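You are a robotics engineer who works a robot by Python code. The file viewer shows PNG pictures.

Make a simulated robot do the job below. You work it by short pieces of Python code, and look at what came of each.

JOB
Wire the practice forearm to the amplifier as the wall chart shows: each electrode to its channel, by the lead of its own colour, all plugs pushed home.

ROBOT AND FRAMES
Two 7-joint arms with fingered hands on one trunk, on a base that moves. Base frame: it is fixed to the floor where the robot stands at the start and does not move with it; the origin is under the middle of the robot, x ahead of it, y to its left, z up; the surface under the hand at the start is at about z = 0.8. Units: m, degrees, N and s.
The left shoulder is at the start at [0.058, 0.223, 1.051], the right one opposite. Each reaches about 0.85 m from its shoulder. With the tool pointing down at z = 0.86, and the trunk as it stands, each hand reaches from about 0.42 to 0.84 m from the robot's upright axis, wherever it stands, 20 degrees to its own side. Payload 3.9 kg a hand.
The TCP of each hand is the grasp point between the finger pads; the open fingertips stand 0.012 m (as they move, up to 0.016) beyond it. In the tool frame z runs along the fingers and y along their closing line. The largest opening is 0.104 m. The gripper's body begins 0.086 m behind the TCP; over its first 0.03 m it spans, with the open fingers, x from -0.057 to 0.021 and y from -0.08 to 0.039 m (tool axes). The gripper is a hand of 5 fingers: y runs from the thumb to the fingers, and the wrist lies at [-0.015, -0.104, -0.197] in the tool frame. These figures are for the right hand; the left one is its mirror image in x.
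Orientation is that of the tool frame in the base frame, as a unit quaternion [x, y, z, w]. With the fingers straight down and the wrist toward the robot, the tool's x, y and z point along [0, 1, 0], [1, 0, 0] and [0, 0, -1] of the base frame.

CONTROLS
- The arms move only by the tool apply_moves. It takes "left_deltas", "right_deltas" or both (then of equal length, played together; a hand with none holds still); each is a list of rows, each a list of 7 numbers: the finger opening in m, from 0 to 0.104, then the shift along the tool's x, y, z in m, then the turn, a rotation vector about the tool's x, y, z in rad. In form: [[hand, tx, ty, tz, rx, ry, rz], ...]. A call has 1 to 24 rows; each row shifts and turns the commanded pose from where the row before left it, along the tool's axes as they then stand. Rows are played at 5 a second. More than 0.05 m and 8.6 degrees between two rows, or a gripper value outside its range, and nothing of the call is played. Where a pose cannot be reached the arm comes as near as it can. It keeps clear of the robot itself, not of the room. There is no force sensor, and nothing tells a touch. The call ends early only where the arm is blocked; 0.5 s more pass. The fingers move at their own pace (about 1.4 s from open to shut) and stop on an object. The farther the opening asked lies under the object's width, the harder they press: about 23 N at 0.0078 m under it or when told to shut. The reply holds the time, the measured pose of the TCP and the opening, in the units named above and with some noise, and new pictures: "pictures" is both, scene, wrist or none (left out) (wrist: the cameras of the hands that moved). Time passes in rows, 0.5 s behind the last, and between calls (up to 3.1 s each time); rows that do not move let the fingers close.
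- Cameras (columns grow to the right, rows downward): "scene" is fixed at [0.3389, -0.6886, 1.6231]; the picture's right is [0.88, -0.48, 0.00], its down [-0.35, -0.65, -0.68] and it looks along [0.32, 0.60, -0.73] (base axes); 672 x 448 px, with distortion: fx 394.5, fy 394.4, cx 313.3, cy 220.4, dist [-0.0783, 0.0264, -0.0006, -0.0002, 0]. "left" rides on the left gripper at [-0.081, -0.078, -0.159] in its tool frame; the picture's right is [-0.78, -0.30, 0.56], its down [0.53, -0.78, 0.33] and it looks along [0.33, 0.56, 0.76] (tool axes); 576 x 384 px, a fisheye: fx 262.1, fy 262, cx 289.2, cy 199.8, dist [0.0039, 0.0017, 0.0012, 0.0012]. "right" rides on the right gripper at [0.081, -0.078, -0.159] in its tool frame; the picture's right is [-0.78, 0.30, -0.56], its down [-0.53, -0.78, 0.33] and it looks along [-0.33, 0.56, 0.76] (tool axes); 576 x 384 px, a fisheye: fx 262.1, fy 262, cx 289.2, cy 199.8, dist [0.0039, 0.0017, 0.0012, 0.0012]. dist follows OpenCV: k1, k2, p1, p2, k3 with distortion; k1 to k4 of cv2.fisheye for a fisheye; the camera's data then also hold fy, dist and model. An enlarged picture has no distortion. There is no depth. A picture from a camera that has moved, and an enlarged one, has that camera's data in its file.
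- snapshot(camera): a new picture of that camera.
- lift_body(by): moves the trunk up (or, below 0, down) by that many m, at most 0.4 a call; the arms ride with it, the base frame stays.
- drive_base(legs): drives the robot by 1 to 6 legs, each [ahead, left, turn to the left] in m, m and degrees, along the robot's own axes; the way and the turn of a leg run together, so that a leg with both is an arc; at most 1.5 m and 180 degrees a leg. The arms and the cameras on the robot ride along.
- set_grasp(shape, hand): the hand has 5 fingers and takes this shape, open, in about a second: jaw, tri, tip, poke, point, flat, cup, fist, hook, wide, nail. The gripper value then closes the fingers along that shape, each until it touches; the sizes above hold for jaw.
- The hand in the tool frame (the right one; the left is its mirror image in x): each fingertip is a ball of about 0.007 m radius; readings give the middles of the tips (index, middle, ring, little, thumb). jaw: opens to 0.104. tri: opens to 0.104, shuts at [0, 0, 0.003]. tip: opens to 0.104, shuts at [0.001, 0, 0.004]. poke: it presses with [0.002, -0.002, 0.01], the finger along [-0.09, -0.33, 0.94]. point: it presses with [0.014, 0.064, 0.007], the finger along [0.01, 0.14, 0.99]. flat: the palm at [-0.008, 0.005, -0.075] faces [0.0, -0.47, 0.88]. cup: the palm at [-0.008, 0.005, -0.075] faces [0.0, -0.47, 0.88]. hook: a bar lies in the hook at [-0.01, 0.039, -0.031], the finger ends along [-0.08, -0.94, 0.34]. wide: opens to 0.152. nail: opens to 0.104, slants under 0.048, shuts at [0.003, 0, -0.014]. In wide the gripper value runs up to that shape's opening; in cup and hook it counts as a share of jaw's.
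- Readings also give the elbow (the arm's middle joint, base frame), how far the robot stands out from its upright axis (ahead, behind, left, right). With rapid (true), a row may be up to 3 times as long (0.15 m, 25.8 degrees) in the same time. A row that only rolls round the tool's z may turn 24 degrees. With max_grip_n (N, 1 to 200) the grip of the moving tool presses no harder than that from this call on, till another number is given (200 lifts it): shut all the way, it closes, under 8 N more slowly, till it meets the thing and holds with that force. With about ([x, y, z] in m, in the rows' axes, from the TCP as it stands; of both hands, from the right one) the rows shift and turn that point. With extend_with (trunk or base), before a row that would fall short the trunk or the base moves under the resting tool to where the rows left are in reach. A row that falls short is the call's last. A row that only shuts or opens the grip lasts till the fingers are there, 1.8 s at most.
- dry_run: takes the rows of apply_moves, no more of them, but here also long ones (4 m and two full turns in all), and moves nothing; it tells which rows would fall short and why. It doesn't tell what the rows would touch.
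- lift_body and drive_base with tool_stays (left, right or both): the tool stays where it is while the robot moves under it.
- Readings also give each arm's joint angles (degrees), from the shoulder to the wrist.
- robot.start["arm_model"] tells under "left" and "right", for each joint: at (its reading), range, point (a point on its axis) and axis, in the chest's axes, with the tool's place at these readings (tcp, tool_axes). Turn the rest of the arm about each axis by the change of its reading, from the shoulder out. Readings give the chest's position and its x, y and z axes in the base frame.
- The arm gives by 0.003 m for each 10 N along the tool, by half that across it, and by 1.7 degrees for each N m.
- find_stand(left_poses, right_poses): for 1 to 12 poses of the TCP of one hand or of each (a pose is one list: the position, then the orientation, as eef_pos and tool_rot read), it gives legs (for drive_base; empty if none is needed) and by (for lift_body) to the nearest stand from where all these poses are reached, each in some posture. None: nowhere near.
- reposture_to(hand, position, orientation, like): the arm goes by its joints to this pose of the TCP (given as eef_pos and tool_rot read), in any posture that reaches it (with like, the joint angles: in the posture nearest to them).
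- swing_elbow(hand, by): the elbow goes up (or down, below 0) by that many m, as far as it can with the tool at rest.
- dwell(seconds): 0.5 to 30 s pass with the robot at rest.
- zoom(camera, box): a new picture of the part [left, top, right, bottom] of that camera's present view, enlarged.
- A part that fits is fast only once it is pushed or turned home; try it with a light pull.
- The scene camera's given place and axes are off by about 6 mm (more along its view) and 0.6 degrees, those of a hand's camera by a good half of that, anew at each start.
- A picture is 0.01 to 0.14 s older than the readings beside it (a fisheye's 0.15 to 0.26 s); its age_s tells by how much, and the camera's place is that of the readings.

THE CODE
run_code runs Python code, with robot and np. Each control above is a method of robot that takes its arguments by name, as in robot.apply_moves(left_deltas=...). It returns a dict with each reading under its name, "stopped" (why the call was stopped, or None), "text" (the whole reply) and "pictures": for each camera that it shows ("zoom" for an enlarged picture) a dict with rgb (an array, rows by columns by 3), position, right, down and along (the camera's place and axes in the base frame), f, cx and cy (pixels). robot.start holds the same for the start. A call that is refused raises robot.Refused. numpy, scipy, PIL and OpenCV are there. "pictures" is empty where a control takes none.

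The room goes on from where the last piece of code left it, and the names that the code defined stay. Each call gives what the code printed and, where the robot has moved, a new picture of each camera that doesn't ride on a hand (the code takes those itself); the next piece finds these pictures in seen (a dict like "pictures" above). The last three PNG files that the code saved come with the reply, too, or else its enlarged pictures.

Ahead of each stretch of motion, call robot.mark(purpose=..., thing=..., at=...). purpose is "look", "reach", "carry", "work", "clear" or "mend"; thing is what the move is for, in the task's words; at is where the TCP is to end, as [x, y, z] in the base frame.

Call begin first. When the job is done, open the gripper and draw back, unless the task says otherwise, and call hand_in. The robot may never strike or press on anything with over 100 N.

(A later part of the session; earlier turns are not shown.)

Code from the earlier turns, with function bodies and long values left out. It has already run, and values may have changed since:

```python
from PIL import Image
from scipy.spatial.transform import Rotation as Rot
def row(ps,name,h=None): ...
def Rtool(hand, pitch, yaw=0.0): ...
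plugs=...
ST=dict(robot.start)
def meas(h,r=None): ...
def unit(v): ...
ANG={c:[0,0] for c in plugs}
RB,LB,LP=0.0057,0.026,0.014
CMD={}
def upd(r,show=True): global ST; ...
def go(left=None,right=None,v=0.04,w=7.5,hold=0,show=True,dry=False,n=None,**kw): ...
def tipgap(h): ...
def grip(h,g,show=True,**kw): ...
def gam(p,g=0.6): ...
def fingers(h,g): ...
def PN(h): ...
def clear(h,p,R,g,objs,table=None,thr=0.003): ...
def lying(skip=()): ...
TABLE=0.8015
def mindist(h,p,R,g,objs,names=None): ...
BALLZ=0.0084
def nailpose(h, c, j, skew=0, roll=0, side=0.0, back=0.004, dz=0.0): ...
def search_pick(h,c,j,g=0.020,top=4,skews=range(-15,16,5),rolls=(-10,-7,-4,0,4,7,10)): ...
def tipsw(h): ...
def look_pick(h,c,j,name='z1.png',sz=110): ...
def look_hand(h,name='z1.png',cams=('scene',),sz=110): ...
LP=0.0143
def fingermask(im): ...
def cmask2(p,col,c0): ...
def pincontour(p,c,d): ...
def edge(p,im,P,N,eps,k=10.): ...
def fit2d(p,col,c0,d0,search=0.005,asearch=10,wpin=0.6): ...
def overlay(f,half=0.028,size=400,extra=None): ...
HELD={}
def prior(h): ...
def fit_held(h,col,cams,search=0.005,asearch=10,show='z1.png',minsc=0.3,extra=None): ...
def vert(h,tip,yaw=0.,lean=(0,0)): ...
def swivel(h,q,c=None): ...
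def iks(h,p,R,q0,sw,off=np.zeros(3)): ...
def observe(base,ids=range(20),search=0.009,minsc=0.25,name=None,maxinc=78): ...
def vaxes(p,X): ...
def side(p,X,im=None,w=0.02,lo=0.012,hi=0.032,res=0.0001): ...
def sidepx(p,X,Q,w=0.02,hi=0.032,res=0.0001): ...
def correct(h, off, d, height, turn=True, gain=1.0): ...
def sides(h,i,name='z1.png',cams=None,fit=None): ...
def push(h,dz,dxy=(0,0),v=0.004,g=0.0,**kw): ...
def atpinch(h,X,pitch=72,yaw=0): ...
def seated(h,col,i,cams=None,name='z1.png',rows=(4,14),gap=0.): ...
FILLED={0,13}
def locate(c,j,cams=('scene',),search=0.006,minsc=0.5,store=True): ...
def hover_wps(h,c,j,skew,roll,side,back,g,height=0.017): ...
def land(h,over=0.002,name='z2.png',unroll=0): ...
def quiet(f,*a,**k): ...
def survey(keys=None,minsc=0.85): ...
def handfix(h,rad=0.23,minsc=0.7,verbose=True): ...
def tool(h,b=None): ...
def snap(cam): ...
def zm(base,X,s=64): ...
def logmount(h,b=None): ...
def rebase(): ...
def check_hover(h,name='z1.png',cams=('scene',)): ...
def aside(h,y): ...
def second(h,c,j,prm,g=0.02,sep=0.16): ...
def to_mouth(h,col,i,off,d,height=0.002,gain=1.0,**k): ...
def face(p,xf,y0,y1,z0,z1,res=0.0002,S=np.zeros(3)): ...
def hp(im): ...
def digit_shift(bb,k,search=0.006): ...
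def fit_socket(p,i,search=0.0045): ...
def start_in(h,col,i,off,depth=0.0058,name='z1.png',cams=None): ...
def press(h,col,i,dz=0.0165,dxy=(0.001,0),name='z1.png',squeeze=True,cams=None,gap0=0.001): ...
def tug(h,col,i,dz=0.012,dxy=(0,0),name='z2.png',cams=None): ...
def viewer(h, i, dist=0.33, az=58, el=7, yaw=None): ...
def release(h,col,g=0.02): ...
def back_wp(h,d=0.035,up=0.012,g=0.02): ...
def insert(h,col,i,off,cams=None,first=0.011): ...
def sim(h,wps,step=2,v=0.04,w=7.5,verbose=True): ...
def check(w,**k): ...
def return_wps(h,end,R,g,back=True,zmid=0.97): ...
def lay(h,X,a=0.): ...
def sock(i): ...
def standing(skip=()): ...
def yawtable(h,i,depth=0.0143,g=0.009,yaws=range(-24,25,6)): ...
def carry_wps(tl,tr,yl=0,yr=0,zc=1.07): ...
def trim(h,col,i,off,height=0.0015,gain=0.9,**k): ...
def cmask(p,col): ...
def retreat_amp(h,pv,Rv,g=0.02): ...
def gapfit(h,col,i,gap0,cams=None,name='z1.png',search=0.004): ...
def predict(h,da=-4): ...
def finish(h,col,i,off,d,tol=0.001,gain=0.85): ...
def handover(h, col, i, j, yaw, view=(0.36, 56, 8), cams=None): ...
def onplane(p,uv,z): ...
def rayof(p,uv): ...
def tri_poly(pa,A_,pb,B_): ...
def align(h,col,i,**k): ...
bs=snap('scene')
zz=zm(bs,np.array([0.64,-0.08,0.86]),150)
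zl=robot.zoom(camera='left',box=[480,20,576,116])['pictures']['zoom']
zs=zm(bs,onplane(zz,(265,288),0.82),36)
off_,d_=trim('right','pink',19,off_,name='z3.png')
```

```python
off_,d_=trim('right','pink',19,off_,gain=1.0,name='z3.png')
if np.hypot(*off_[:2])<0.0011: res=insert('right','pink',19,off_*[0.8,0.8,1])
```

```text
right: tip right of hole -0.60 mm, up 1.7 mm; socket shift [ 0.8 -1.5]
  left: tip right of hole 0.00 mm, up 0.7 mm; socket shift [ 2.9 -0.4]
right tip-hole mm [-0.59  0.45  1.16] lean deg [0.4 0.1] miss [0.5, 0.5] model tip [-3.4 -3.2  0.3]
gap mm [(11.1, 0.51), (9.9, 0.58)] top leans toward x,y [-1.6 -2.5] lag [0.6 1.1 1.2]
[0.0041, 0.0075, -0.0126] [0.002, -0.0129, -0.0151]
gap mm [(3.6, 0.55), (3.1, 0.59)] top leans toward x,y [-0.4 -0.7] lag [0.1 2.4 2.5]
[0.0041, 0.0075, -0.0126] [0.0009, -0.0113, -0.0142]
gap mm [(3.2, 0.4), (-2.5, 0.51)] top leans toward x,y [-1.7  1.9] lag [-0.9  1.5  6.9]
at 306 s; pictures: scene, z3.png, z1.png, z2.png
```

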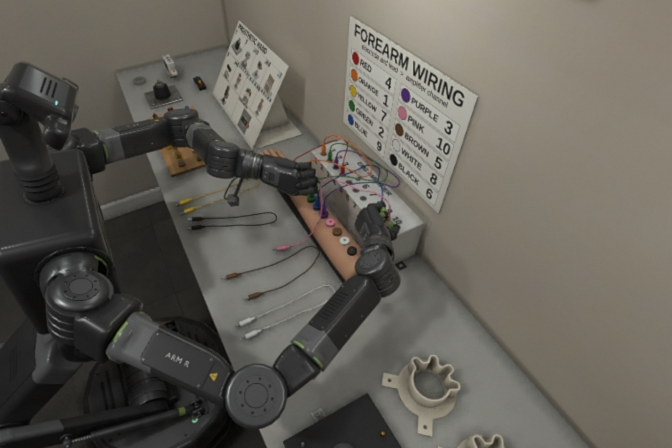

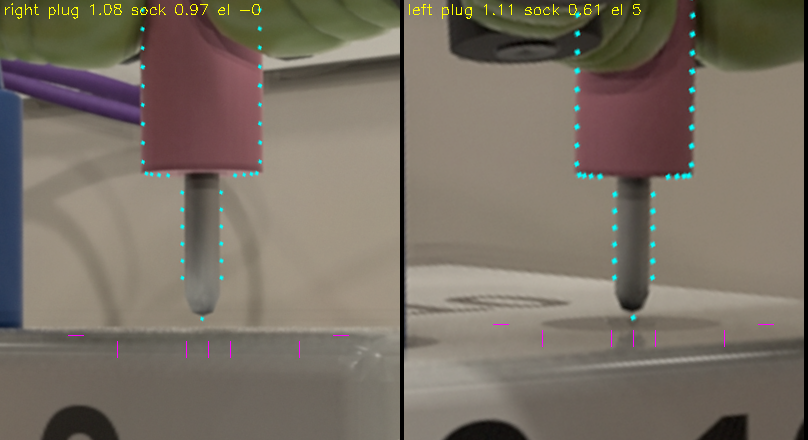

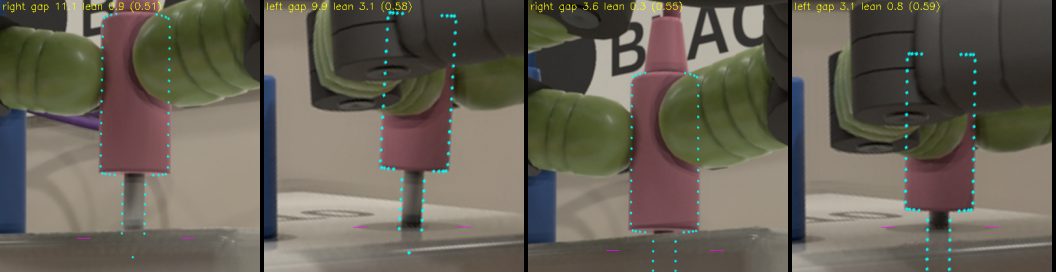

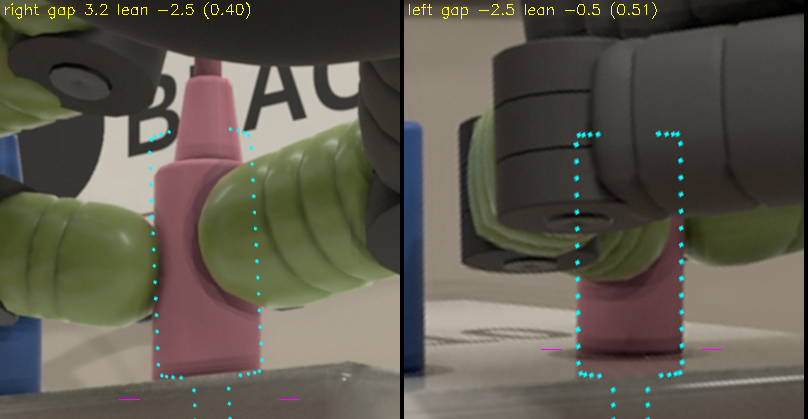

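```python
o=tug('right','pink',19,0.0105,name=None)
b=sides('right',19,None)
row(b,'z1.png')
bs=snap('scene'); bl=snap('left')
zl=robot.zoom(camera='left',box=[500,25,576,101])['pictures']['zoom']
zs=zm(bs,np.array([0.535,-0.075,0.81]),36)
row([gam(zl,0.7),gam(zs,0.7)],'z2.png')
```

```text
gap mm [(3.5, 0.42), (-1.8, 0.54)] top leans toward x,y [-0.8  2.1] lag [-0.2  0.9 -1.9]
at 307 s; pictures: scene, z1.png, z2.png
```

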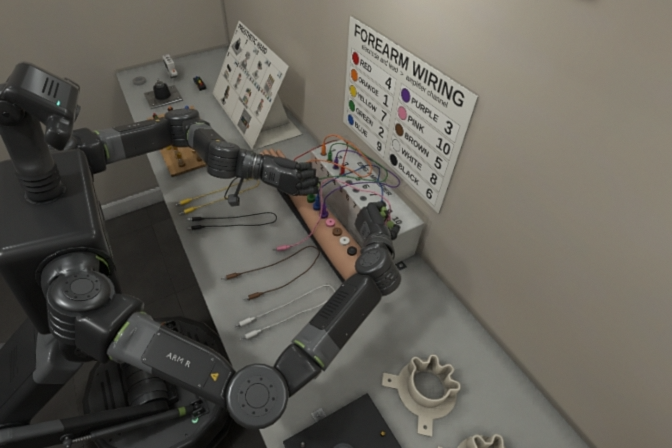

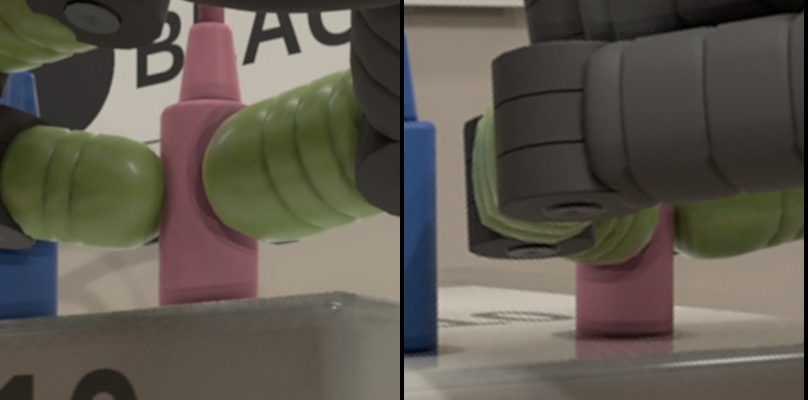

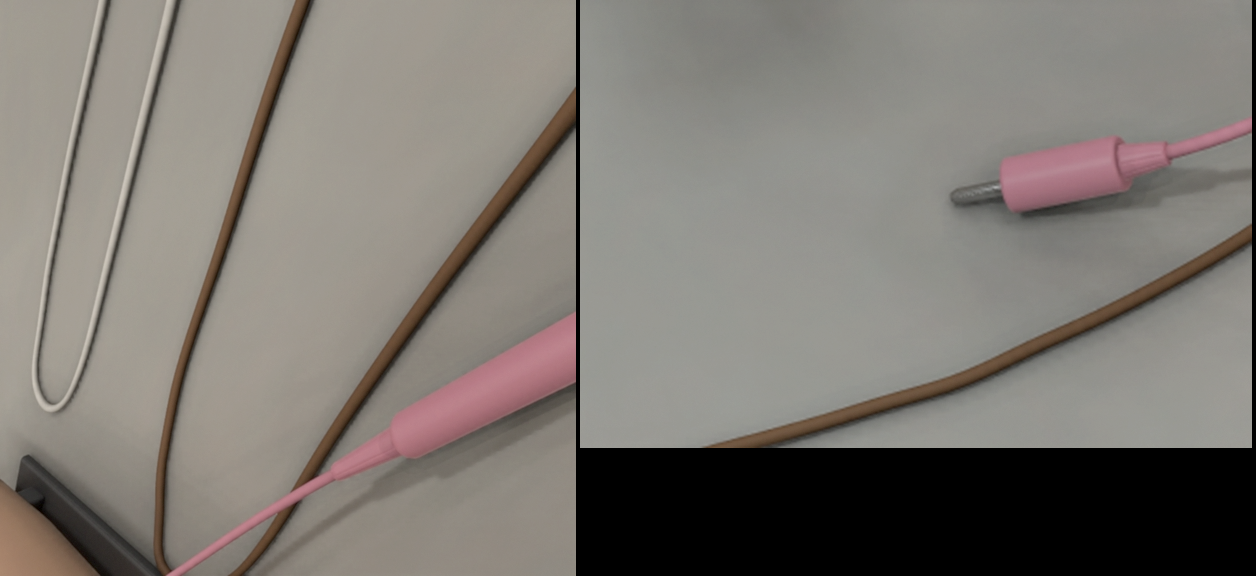

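```python
def tri2(pa,ua,pb,ub):
    oa,ob=np.array(pa['position']),np.array(pb['position']); ra,rb=rayof(pa,ua),rayof(pb,ub); s=np.linalg.lstsq(np.stack([ra,-rb],1),ob-oa,rcond=None)[0]; a,b=oa+ra*s[0],ob+rb*s[1]; return (a+b)/2,np.linalg.norm(a-b)*1e3
print(tri2(zs,(588,152),zl,(335,474)), tri2(zs,(541,164),zl,(402,441)))
print('front',onplane(zs,(428,187),TABLE+0.006),'tip',onplane(zs,(371,198),TABLE+0.002))
zz=zm(bs,np.array([0.64,-0.08,0.86]),150)
print(np.round(onplane(zs,(371,198),TABLE+0.004),4))
print(ST['left_joint angles'],ST['right_joint angles'])
```

```text
(array([ 0.5874, -0.0923,  0.8229]), np.float64(0.8885057358511902)) (array([ 0.579 , -0.0876,  0.8193]), np.float64(2.0785636928344813))
front [ 0.5577 -0.0735  0.8075] tip [ 0.5468 -0.0675  0.8035]
[ 0.5463 -0.069   0.8055]
[86.2, 18.1, -73.4, 109.2, 14.0, -58.7, -9.1] [76.6, 50.5, -58.7, 76.4, 129.4, -39.8, -134.5]
at 307 s; pictures: 1893_zoom.png
```

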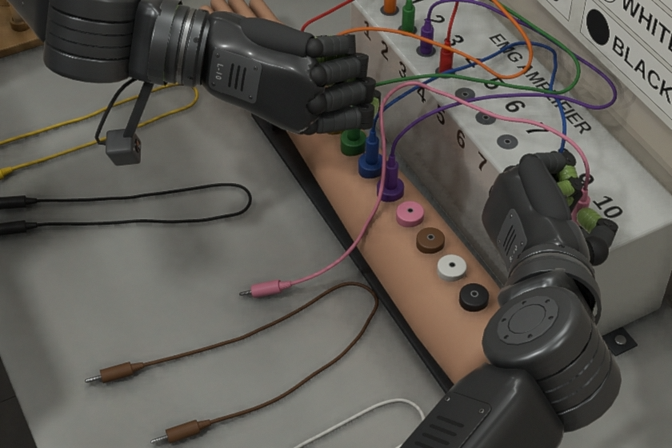

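```python
print(PN('left'),BALLZ,LB,LP,RB)
c_=np.array([0.5685,-0.081,0.814]); d_p=-unit([0.0409,-0.024,0.0194])
zs=zm(snap('scene'),c_+0.005*d_p,30); f=fit2d(zs,'pink',c_,d_p,0.004,8); print(np.round(f['c'],4),np.round(f['d'],3),f['s'])
c_,d_p=f['c'],f['d']
def airpose(h,c,d,alpha=17,back=0.004,deep=0.0):
    yaw=np.degrees(np.arctan2(-d[1],-d[0])); el=np.degrees(np.arcsin(-d[2])); R=Rtool(h,el-alpha,yaw)
    return c-back*d+deep*R[:,2]-R@PN(h),R
p,R=airpose('left',c_,d_p); ph=p-0.022*R[:,2]
l0,RL0=CMD['left']
pv,Rv=viewer('right',6,0.36,56,8)
w=dict(left=[(l0+[-0.04,0.005,0.0],RL0,0.02),(np.array([0.58,-0.07,0.94]),Rtool('left',35,-12),0.022),(ph+[-0.002,0,0.04],R,0.022),(ph,R,0.022,0.02)],right=retreat_amp('right',pv,Rv))
for h in w: print(h,[np.round(x[0],3) for x in w[h]])
check(w,v=0.035)
row([overlay(f,0.035)],'z1.png')
```

```text
[-0.0025  0.     -0.015 ] 0.0084 0.026 0.0143 0.0057
[ 0.5681 -0.0808  0.814 ] [-0.791  0.499 -0.354] 1.1727437464235062
left [array([ 0.641, -0.07 ,  0.999]), array([ 0.58, -0.07,  0.94]), array([ 0.571, -0.084,  0.863]), array([ 0.573, -0.084,  0.823])]
right [array([ 0.771, -0.226,  0.958]), array([ 0.735, -0.237,  1.005]), array([ 0.685, -0.285,  1.   ]), array([ 0.644, -0.306,  0.971])]
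left end q [ 83.   7. -69.  71.  99. -81. -63.] j6 max -64 j5 12..101 j7 -63..-7 max err mm 0.0 lowest elbow [0.46 0.25 0.97] max step 11
right end q [  67.   83.  -56.  106.  145.  -33. -140.] j6 max -33 j5 128..145 j7 -140..-124 max err mm 0.0 lowest elbow [ 0.35 -0.46  0.98] max step 9
19 rows; ['every row is in reach']
at 307 s; pictures: scene, z1.png
```

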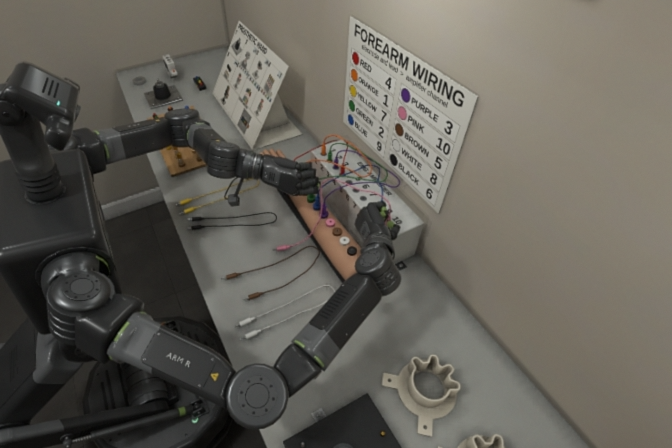

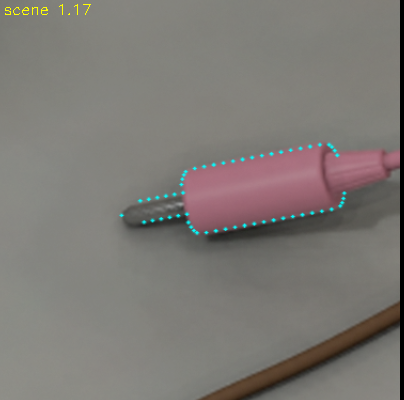

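```python
bl=snap('left'); zl2=zm(bl,np.array([0.63,-0.11,0.87]),190)
row([gam(zl2,0.7),gam(zz,0.7)],'z1.png')
```

```text
at 307 s; pictures: z1.png
```

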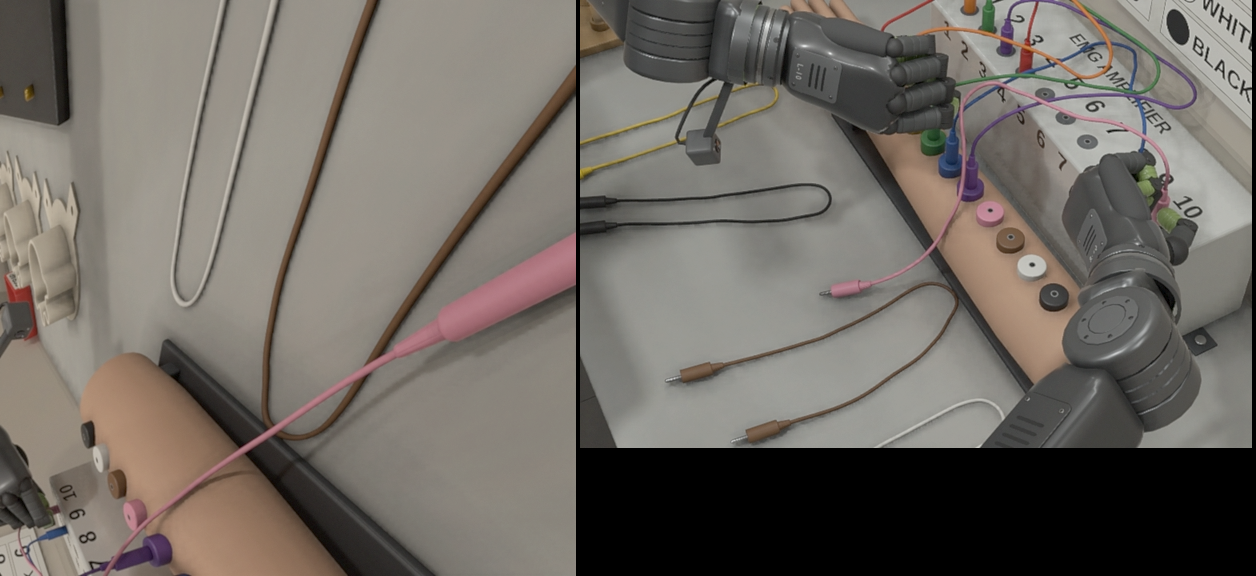

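```python
C3=tri_poly(zl2,[(395,353),(340,385),(280,425),(220,468),(170,503),(135,535),(110,565)],zz,[(293,283),(315,273),(340,258),(360,238),(374,208),(381,175),(381,130),(387,100),(402,87),(430,90)])
print(np.round(C3,3))
Cd=np.stack([np.interp(np.linspace(0,6,60),np.arange(7),C3[:,k]) for k in range(3)],1)
for al in (21,17,13,9):
    p,R=airpose('left',c_,d_p,al); o={}
    for k,(a,b,r) in fingers('left',0.022).items():
        P=(a+np.linspace(0,1,9)[:,None]*(b-a))@R.T+p; o[k]=round((np.linalg.norm(P[:,None]-Cd[None],axis=2).min()-r-0.0015)*1e3,1)
    print(al,{k:float(o[k]) for k in ('mid','ring','little')},np.round((Cd[::10]-p)@R*1e3).tolist())
```

```text
[[ 0.587 -0.092  0.821  2.071]
 [ 0.598 -0.096  0.828  0.051]
 [ 0.615 -0.101  0.837  0.098]
 [ 0.638 -0.105  0.853  0.237]
 [ 0.656 -0.104  0.877  0.095]
 [ 0.67  -0.097  0.901  0.276]
 [ 0.68  -0.086  0.922  0.427]]
21 {'mid': 3.2, 'ring': -0.1, 'little': 3.9} [[16.0, -0.0, -20.0], [27.0, -3.0, -28.0], [45.0, -8.0, -38.0], [66.0, -18.0, -55.0], [81.0, -28.0, -79.0], [88.0, -42.0, -102.0]]
17 {'mid': 4.2, 'ring': 1.7, 'little': 6.8} [[16.0, -0.0, -19.0], [28.0, -3.0, -26.0], [46.0, -8.0, -34.0], [69.0, -18.0, -50.0], [85.0, -28.0, -73.0], [94.0, -42.0, -96.0]]
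13 {'mid': 5.3, 'ring': 3.7, 'little': 9.9} [[17.0, -0.0, -18.0], [29.0, -3.0, -24.0], [48.0, -8.0, -31.0], [71.0, -18.0, -45.0], [89.0, -28.0, -66.0], [99.0, -42.0, -89.0]]
9 {'mid': 6.4, 'ring': 5.8, 'little': 13.1} [[17.0, -0.0, -16.0], [29.0, -3.0, -21.0], [49.0, -8.0, -27.0], [73.0, -18.0, -39.0], [92.0, -28.0, -60.0], [104.0, -42.0, -82.0]]
at 307 s; pictures: none, as the robot has not moved
```

```python
p,R=airpose('left',c_,d_p,14); ph=p-0.02*R[:,2]
w=dict(left=[(l0+[-0.045,0.005,0.0],RL0,0.02),(np.array([0.575,-0.07,0.94]),Rtool('left',35,-12),0.022),(ph-0.04*R[:,2],R,0.022),(ph,R,0.022,0.02)],right=retreat_amp('right',pv,Rv))
release('right','pink'); FILLED.add(19)
robot.mark(purpose='mend',thing='pink lead, the plug that slipped out',at=list(p))
go(**w,v=0.035)
def fit_free(col,c,d,cams,search=0.005,asearch=10,name='z1.png',h=None):
    fs=[]
    for cam in cams:
        bb=snap(cam); dist=np.linalg.norm(c-bb['position']); z=zm(bb,c+0.005*d,max(30 if cam=='scene' else 50,int(bb['f']*0.075/dist))); fs.append(fit2d(z,col,c,d,search,asearch))
    ok=[f for f in fs if f['s']>0.5]; Nn=np.array([unit(np.cross(f['c']-f['p']['position'],f['d']))*f['s'] for f in ok]); d2=unit(np.linalg.solve(Nn.T@Nn+0.02*np.eye(3),0.02*d))
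    Am=np.eye(3)*0.05; bm=Am@c
    for f in ok:
        o=f['p']['position']; r=unit(f['c']-o); Mx=(np.eye(3)-np.outer(r,r))*(5 if f is fs[0] else 1); Am=Am+Mx; bm=bm+Mx@o
    c2=np.linalg.solve(Am,bm); print('c',np.round(c2,4),'d',np.round(d2,3),[round(float(f['s']),2) for f in fs],[round(float(np.linalg.norm(np.cross(c2-f['p']['position'],unit(f['c']-f['p']['position']))))*1e3,1) for f in fs])
    if name: row([overlay(f,0.035,400,tipsw(h) if h else None) for f in fs],name)
    return c2,d2
c2,d2=fit_free('pink',c_,d_p,['left','scene','right'],h='left')
```

```text
left p [ 0.5737 -0.0835  0.821 ] gap 0.0220 elbow z 0.97 q [ 84   9 -72  76 100 -77 -63] | err mm [0.8 0.4 0.3] deg [-0.2 -0.   0.1]
right p [ 0.6432 -0.3059  0.9712] gap 0.0203 elbow z 1.03 q [  65   83  -54  107  145  -33 -140] | err mm [-1.  -0.2  0.2] deg [ 0.2 -0.1  0.1]
c [ 0.5693 -0.0813  0.8116] d [-0.805  0.494 -0.328] [0.96, 0.36, 1.14] [0.7, 3.9, 3.5]
at 313 s; pictures: scene, z1.png
```

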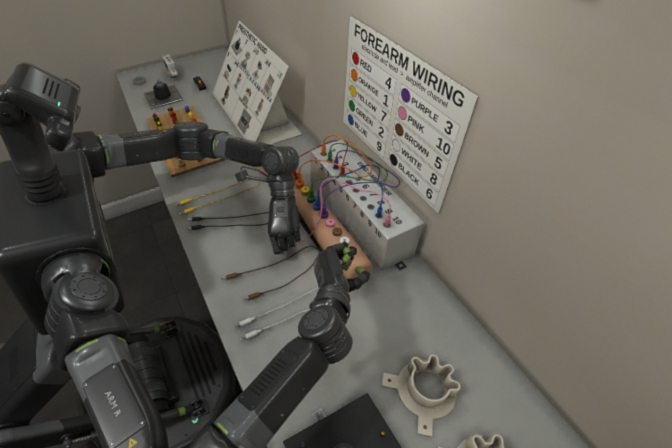

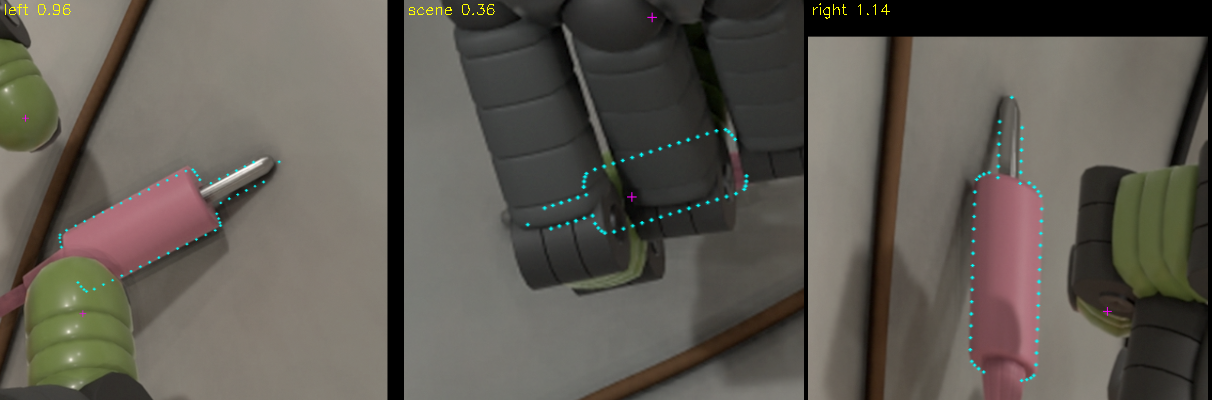

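```python
h='left'; P,Q=tool(h); t=np.array(ST[h+'_fingertips']); mid=((t[0]+t[4])/2-PN(h)+[0,0.0005,0])*0.5
tgt=c2+[0,0,0.0004]-0.0035*d2; dl=tgt-(P+Q@(PN(h)+mid)); print(np.round(dl*1e3,1))
p0,R0_=CMD[h]
go(left=[(p0+[dl[0],dl[1],dl[2]*0.4],R0_,0.022),(p0+dl-[0,0,0.0012],R0_,0.022)],v=0.006,show=False)
a=gam(zm(snap(h),tipsw(h).mean(0),110),.8); print('lag',np.round((meas(h)[0]-CMD[h][0])*1e3,1))
c3,d3=fit_free('pink',c2,d2,['left','right'],h='left',name='z1.png')
P,Q=tool(h); print('plug in tool',np.round(Q.T@(c3-P)*1e3,1),np.round(Q.T@d3,2),ST['left_fingertips'][0],ST['left_fingertips'][4])
```

```text
[  2.6  -1.7 -23.2]
lag [-0.8  0.7 -0. ]
c [ 0.5686 -0.0792  0.8097] d [-0.807  0.491 -0.327] [1.01, 0.35] [0.0, 4.9]
plug in tool [ -7.5  -1.6 -12.8] [-0.98  0.01  0.21] [-0.0026, 0.018, -0.0126] [-0.0032, -0.0197, -0.0152]
at 314 s; pictures: scene, z1.png
```

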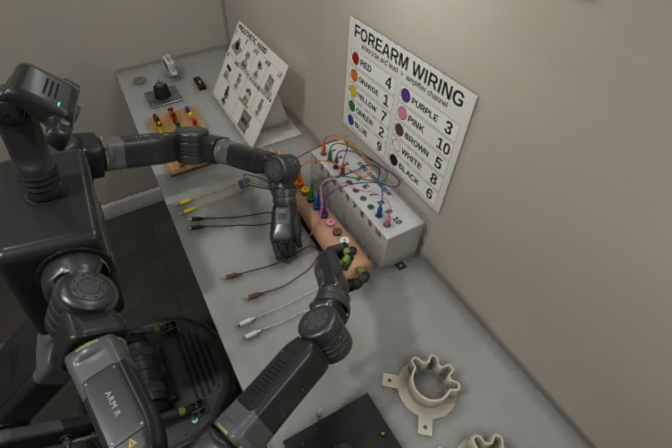

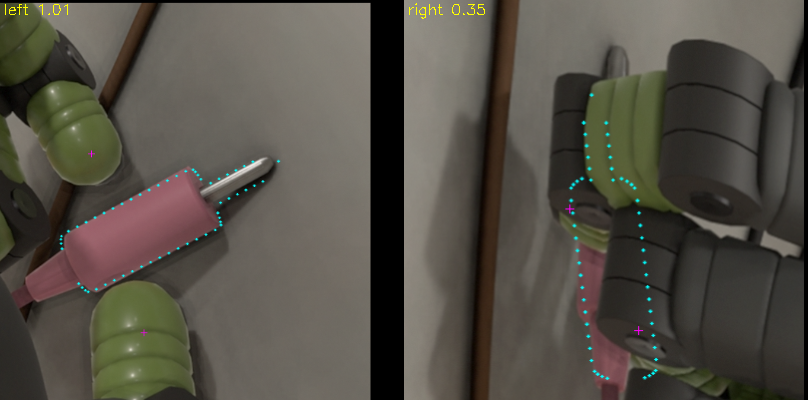

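```python
grip('left',0.0,max_grip_n=5)
p0,R0_=CMD['left']; robot.mark(purpose='carry',thing='pink lead, plug to the pink electrode',at=list(p0+[0,0,0.03]))
go(left=[(p0+[-0.003,0,0.03],R0_,0.0)],v=0.008,show=False); print(tipgap('left'))
HELD['left']=(np.array([-0.0075,-0.001,-0.012]),unit([-0.97,0,0.24]))
fs=fit_held('left','pink',['right','scene'],minsc=0.6)
yawtable('left',6)
```

```text
left grip 0.0 reads 0.0075 tips 0.0087 [-0.004, 0.0094, -0.0138] [-0.0034, -0.0135, -0.0153] t 315.6
0.00787227999101581
left centre [ -5.8  -0.4 -12.9] alpha 13.9 skew 0.1 miss mm [0.0] scores [1.13, 0.37, 0.22]
left 6 {-24: -10.6, -18: -11.9, -12: -12.7, -6: -11.5, 0: -8.2, 6: -4.6, 12: -1.1, 18: 2.5, 24: 5.6}
at 317 s; pictures: scene, z1.png
```

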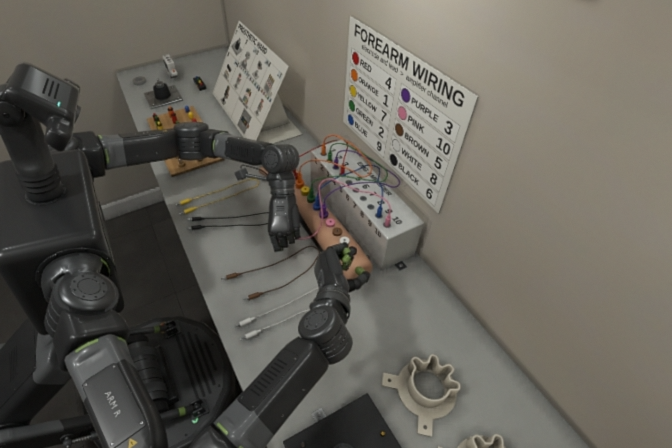

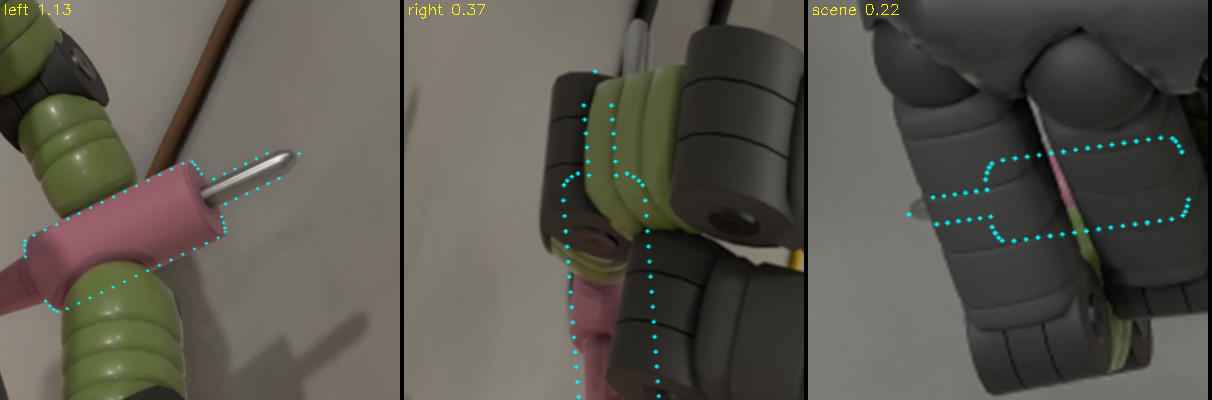

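```python
p,R=vert('left',sock(6)+[0,0,0.009],19); p0,R0_=CMD['left']
w=dict(left=[(np.array([0.58,-0.092,0.895]),Rtool('left',28,-14),0),(np.array([0.635,-0.112,0.96]),Rtool('left',60,8),0),(p+[-0.006,-0.002,0.032],R,0),(p,R,0,0.012)])
check(w,v=0.03,w=6.5) if False else sim('left',w['left'])
robot.mark(purpose='carry',thing='pink lead, plug to the pink electrode',at=list(p))
go(**w,v=0.03,w=6.5)
fs=fit_held('left','pink',['right'],show=None)
off_,d_=align('left','pink',6)
```

```text
left end q [ 86.   2. -86.  92.  -0. -71.   1.] j6 max -63 j5 -0..96 j7 -57..1 max err mm 0.0 lowest elbow [0.46 0.28 0.97] max step 8
left p [ 0.6996 -0.1165  0.9324] gap 0.0066 elbow z 1.00 q [ 89   3 -89  93   1 -72   4] | err mm [-2.8 -0.7  1.8] deg [ 0.1 -0.1 -0.3]
right p [ 0.643  -0.3064  0.971 ] gap 0.0203 elbow z 1.03 q [  65   83  -54  107  145  -33 -140] | err mm [-1.2 -0.7  0. ] deg [ 0.2 -0.1  0.1]
left centre [ -8.   -3.6 -18. ] alpha 11.7 skew -0.5 miss mm [0.1, 0.6] scores [1.16, 0.98]
  left: tip right of hole -2.90 mm, up 10.9 mm; socket shift [ 3.1 -0.7]
  right: tip right of hole -6.00 mm, up 10.7 mm; socket shift [-1.6 -0.8]
left tip-hole mm [-4.71  3.64 10.61] lean deg [-2.5 -0.2] miss [0.2, 0.2] model tip [-8.  1. 10.]
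at 321 s; pictures: scene, z1.png
```

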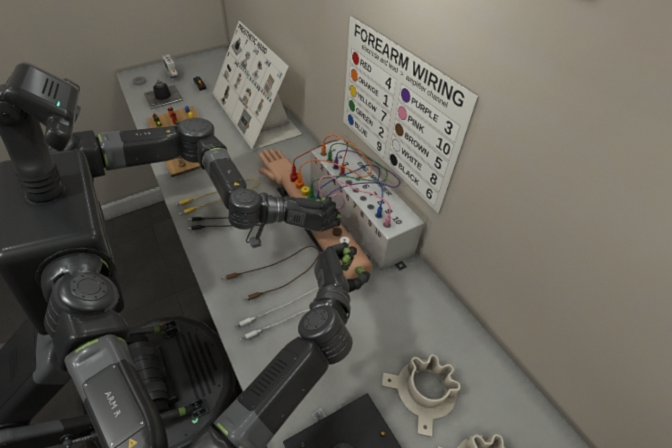

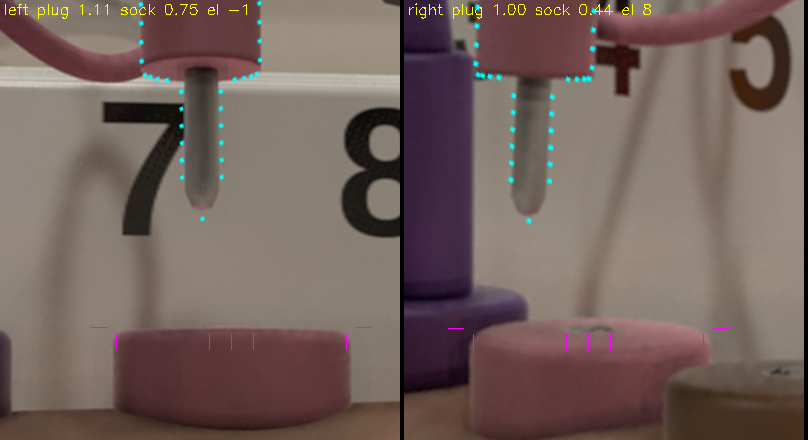

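```python
X=sock(6)+[0.01,0,0.04]
row([gam(zm(snap('left'),X,150),0.7),gam(zm(snap('right'),X,130),0.7)],'z1.png')
Image.fromarray(gam(zm(snap('scene'),np.array([0.75,-0.12,0.95]),100),0.7)).save('z2.png')
print(ST['left_fingertips'])
```

```text
[[-0.0046, 0.0092, -0.014], [0.0088, -0.0027, -0.0568], [0.0248, -0.0046, -0.0647], [0.0362, -0.0061, -0.0686], [-0.0034, -0.0135, -0.0153]]
at 321 s; pictures: z1.png, z2.png
```

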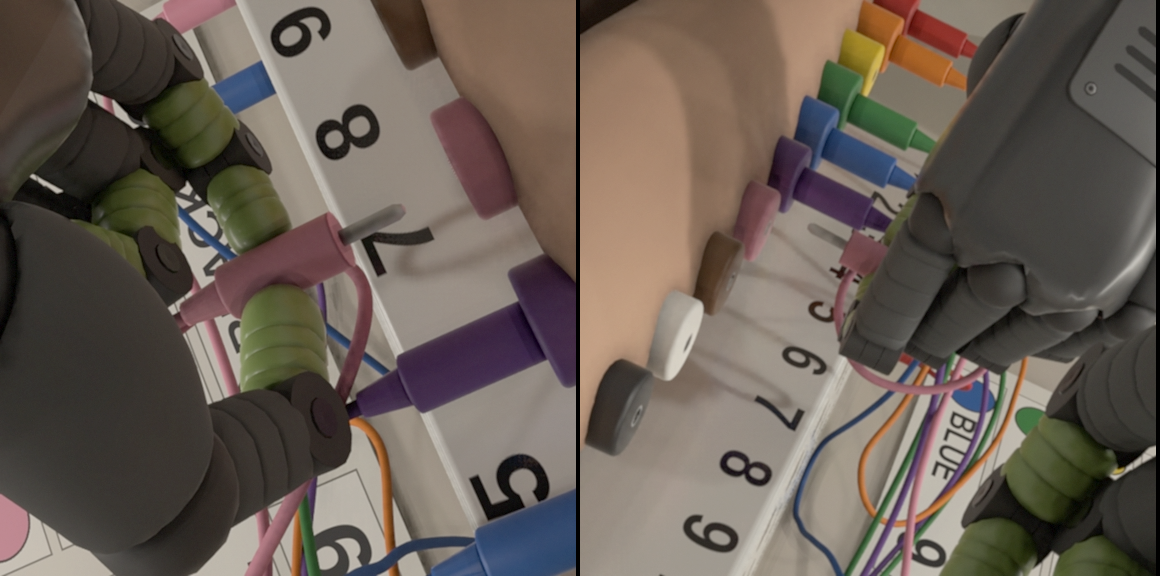

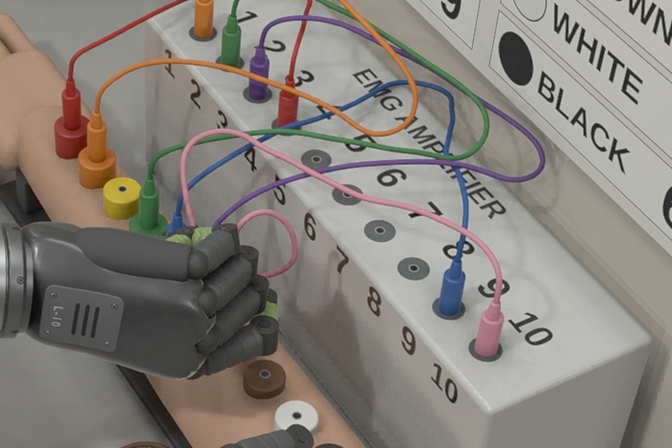

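```python
yawtable('left',6,yaws=(16,19,22,25))
def to_mouth_yaw(h,col,i,off,d,dyaw,height=0.002,gain=0.85,**k):
    p,R=correct(h,off,d,height,gain=gain); ct,dt=HELD[h]; tt=ct+(LB/2+LP)*dt; tip=p+R@tt; R2=Rot.from_euler('z',dyaw,degrees=True).as_matrix()@R
    go(**{h:[(tip-R2@tt,R2,0)]},v=0.005,w=3,show=False); return align(h,col,i,**k)
off_,d_=to_mouth_yaw('left','pink',6,off_*[0.9,0.9,1],d_,4.0)
```

```text
left 6 {16: -4.1, 19: -2.4, 22: -0.7, 25: 1.0}
  left: tip right of hole -0.30 mm, up 3.0 mm; socket shift [ 2.6 -2.2]
  right: tip right of hole 0.10 mm, up 2.0 mm; socket shift [-1.5 -1.1]
left tip-hole mm [0.12 0.19 2.55] lean deg [-2.  -0.1] miss [0.5, 0.5] model tip [-3.4 -1.9  1. ]
at 322 s; pictures: scene, z1.png
```

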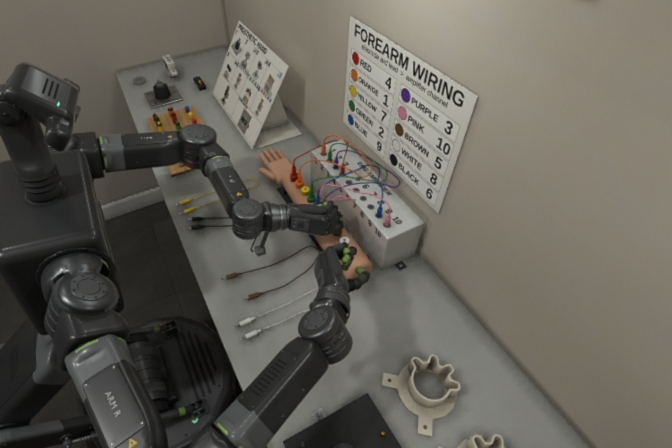

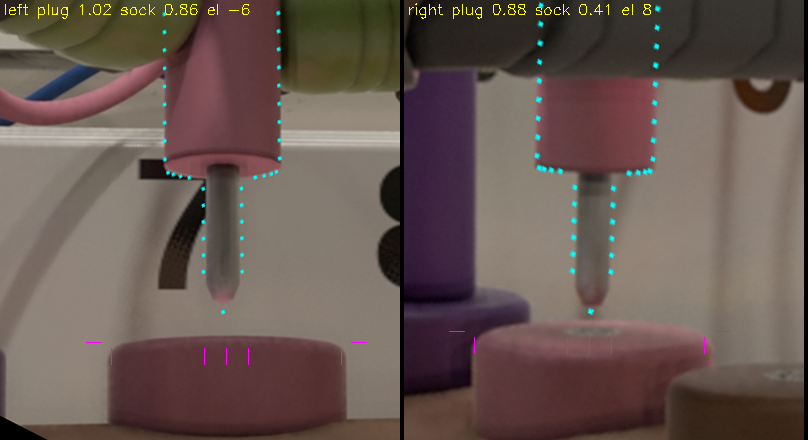

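```python
res=insert('left','pink',6,off_*[0.7,0.7,1])
```

```text
gap mm [(10.7, 0.65), (11.1, 0.4)] top leans toward x,y [ 3.4 -0.3] lag [0.9 0.2 1.9]
[-0.0047, 0.0079, -0.0142] [-0.002, -0.0117, -0.0167]
gap mm [(3.1, 0.54), (2.4, 0.32)] top leans toward x,y [-0.5 -2.3] lag [-0.6 -1.   2.4]
[-0.0047, 0.0079, -0.0142] [-0.002, -0.0117, -0.0167]
gap mm [(-0.7, 0.3), (-2.9, 0.15)] top leans toward x,y [-5.2 -2.4] lag [-2.7 -2.1  8.3]
at 326 s; pictures: scene, z1.png, z2.png
```

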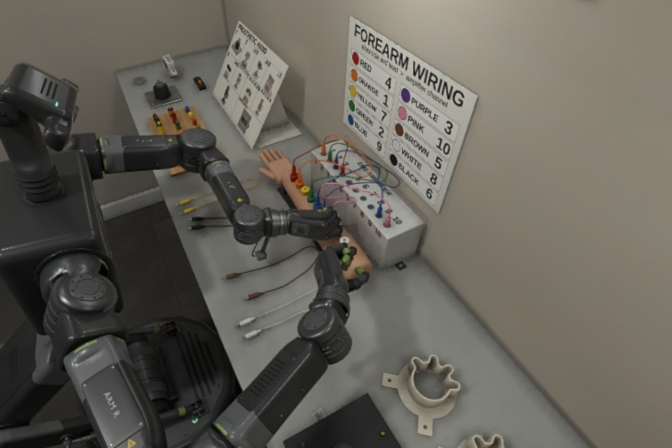

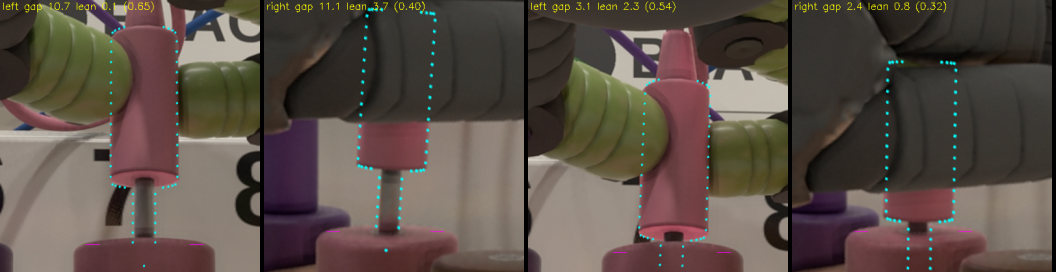

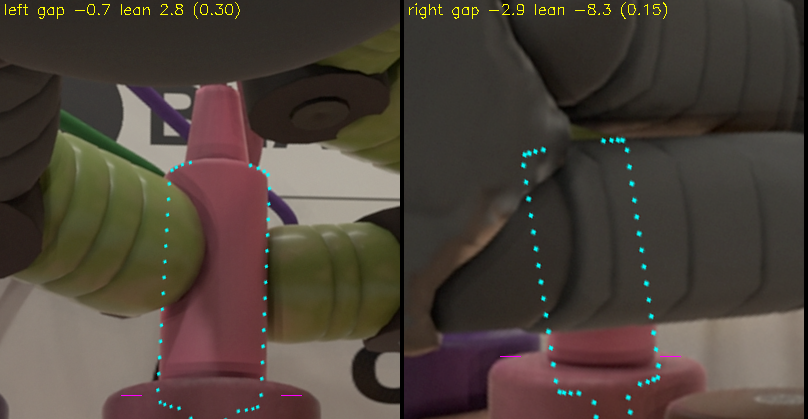

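```python
o=tug('left','pink',6,0.012,name=None)
row(sides('left',6,None),'z1.png')
survey([('brown',0),('brown',1),('white',0),('white',1)],minsc=0.7)
for k in (('brown',0),('brown',1),('white',0),('white',1)): print(k,np.round(plugs[k[0]][k[1]],4),round(np.degrees(ANG[k[0]][k[1]]),1))
search_pick('left','brown',0,0.022,top=2); search_pick('right','brown',1,0.022,top=2)
```

```text
gap mm [(-0.7, 0.37), (-2.6, 0.21)] top leans toward x,y [-3.  1.] lag [-1.5 -0.7 -2.3]
survey {('brown', 0): [0.0, -0.0], ('brown', 1): [0.0, -0.1], ('white', 0): [0.0, 0.0], ('white', 1): [0.1, -0.0]}
('brown', 0) [ 0.4207 -0.0972] -8.7
('brown', 1) [ 0.4478 -0.1766] -6.2
('white', 0) [ 0.4033 -0.2314] 0.1
('white', 1) [ 0.4035 -0.2665] 0.2
cost,skew,roll,side,back,target mm,others mm [0.0, 0.0, 0.0, 0.0, 0.005, 5.6118, 26.074]
cost,skew,roll,side,back,target mm,others mm [0.1, 0.0, 0.0, 0.0, 0.003, 5.6118, 26.9512]
cost,skew,roll,side,back,target mm,others mm [0.0, 0.0, 0.0, 0.0, 0.005, 5.6118, 21.0926]
cost,skew,roll,side,back,target mm,others mm [0.1, 0.0, 0.0, 0.0, 0.003, 5.6118, 19.3745]
at 327 s; pictures: scene, z1.png
```

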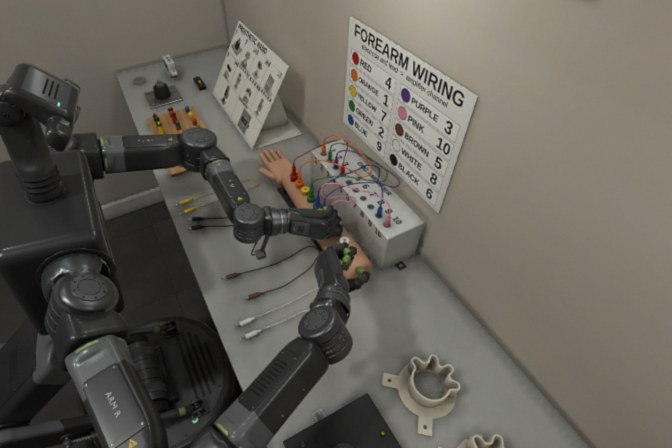

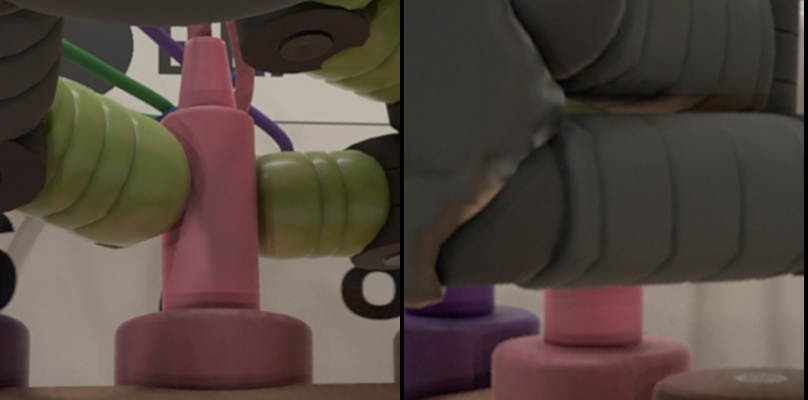

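```python
p,R=hover_wps('left','brown',0,0,0,0,0.004,0.022)
w=dict(left=return_wps('left',p,R,0.022,back=True),right=return_wps('right',np.array([0.47,-0.28,0.89]),Rtool('right',-21,-5),0.022,back=False))
w['left'][0]=back_wp('left',0.04,0.012,0.02)
sim('left',w['left']); sim('right',w['right'])
release('left','pink'); FILLED.add(6)
robot.mark(purpose='reach',thing='brown lead, left plug',at=list(p-[0,0,0.017]))
go(**w,w=7)
check_hover('left')
Image.fromarray(gam(zm(snap('scene'),np.array([0.76,-0.09,0.95]),120),0.7)).save('z2.png')
```

```text
left end q [ 68.   9. -63.  97.  90. -83. -13.] j6 max -76 j5 -4..94 j7 -16..6 max err mm 0.0 lowest elbow [0.43 0.26 0.89] max step 11
right end q [ 81.  69. -64. 100. 126. -92. -45.] j6 max -34 j5 111..134 j7 -123..-45 max err mm 0.0 lowest elbow [ 0.27 -0.52  1.02] max step 16
left p [ 0.4206 -0.0966  0.8137] gap 0.0218 elbow z 0.89 q [ 68  10 -64  97  90 -82 -13] | err mm [-1.   0.7  1.7] deg [0.1 0.  0.1]
right p [ 0.4703 -0.2797  0.8892] gap 0.0219 elbow z 1.02 q [ 82  70 -65 100 126 -91 -45] | err mm [ 0.3  0.3 -0.8] deg [-0.1 -0.1 -0.4]
  left brown 0 [ 0.4211 -0.1005] ang -9.3 score 1.18
  scene brown 0 [ 0.4207 -0.0972] ang -9.1 score 1.04
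left to go mm [  0.7  -3.3 -18.7] tipgap 0.0224
at 335 s; pictures: scene, z1.png, z2.png
```

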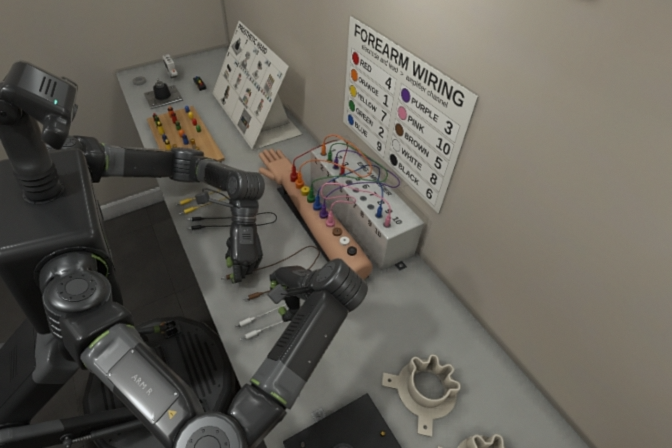

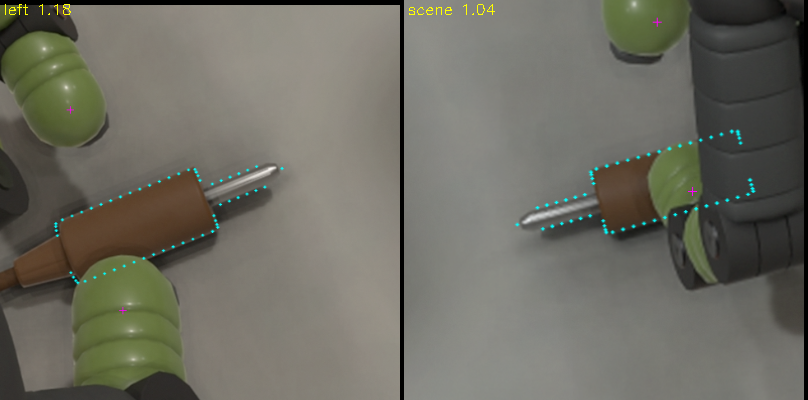

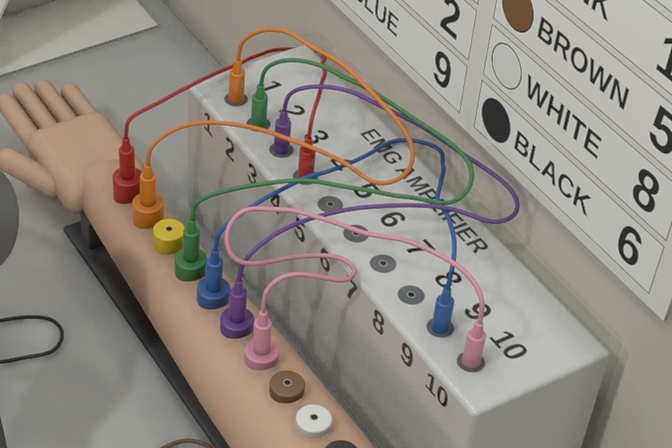

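```python
r=robot.swing_elbow(hand='left',by=0.09); upd(r,True); print(r['stopped'],ST['left_elbow'])
check_hover('left')
```

```text
left p [ 0.4209 -0.0964  0.8134] gap 0.0219 elbow z 0.98 q [ 86  14 -84  98 107 -63 -15] | err mm [-0.7  0.9  1.4] deg [0.3 0.  0. ]
right p [ 0.4703 -0.2801  0.8894] gap 0.0219 elbow z 1.02 q [ 84  70 -67 100 127 -91 -45] | err mm [ 0.3 -0.1 -0.6] deg [ 0. -0. -0.]
None [0.4602, 0.2919, 0.9788]
  left brown 0 [ 0.4215 -0.0997] ang -9.1 score 1.17
  scene brown 0 [ 0.4207 -0.0972] ang -9.1 score 1.05
left to go mm [  1.1  -2.6 -18.6] tipgap 0.0224
at 336 s; pictures: scene, z1.png
```

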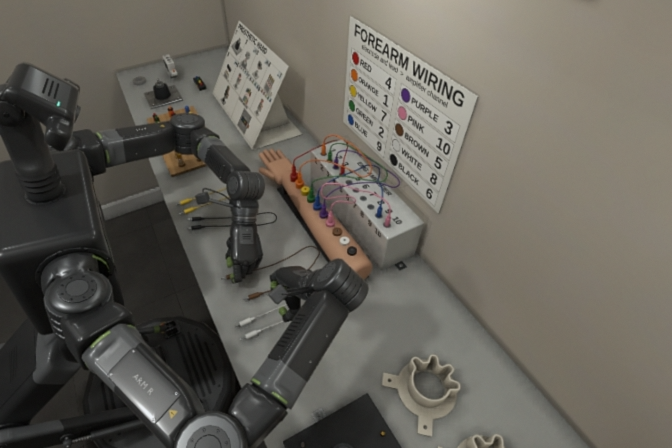

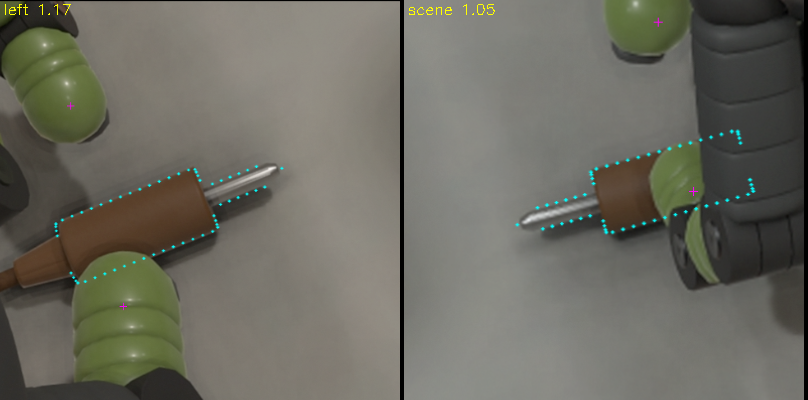

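```python
fs=land('left',over=0.002)
if fs[0]['s']>0.7:
    locate('brown',1)
    second('right','brown',1,(0,0,0,0.004),g=0.022,sep=0.165)
```

```text
landed lag mm [-0.5  1.   2.6]
left grip 0.0 reads 0.0116 tips 0.0109 [-0.0031, 0.0113, -0.014] [-0.0034, -0.0139, -0.0151] t 338.3
tipgap 0.0093
left centre [ -6.9  -2.2 -12.5] alpha 21.2 skew -3.2 miss mm [0.0, 0.2, 0.3] scores [1.21, 1.13, 1.08]
  scene brown 1 [ 0.4478 -0.1766] ang -6.1 score 1.34
left p [ 0.4819 -0.0105  0.8865] gap 0.0065 elbow z 1.02 q [ 92  26 -76 100 112 -74 -30] | err mm [-0.8  1.2  1.5] deg [0.2 0.2 0.1]
right p [ 0.4482 -0.176   0.8117] gap 0.0219 elbow z 0.99 q [ 75  63 -71 112 117 -73 -35] | err mm [-0.6  0.7 -0.3] deg [ 0.2 -0.   0.2]
  right brown 1 [ 0.4405 -0.1811] ang -0.1 score 1.24
  scene brown 1 [ 0.4398 -0.1792] ang 0.1 score 1.18
right to go mm [ -7.   -4.5 -16.8] tipgap 0.0221
at 342 s; pictures: scene, z2.png, z1.png
```

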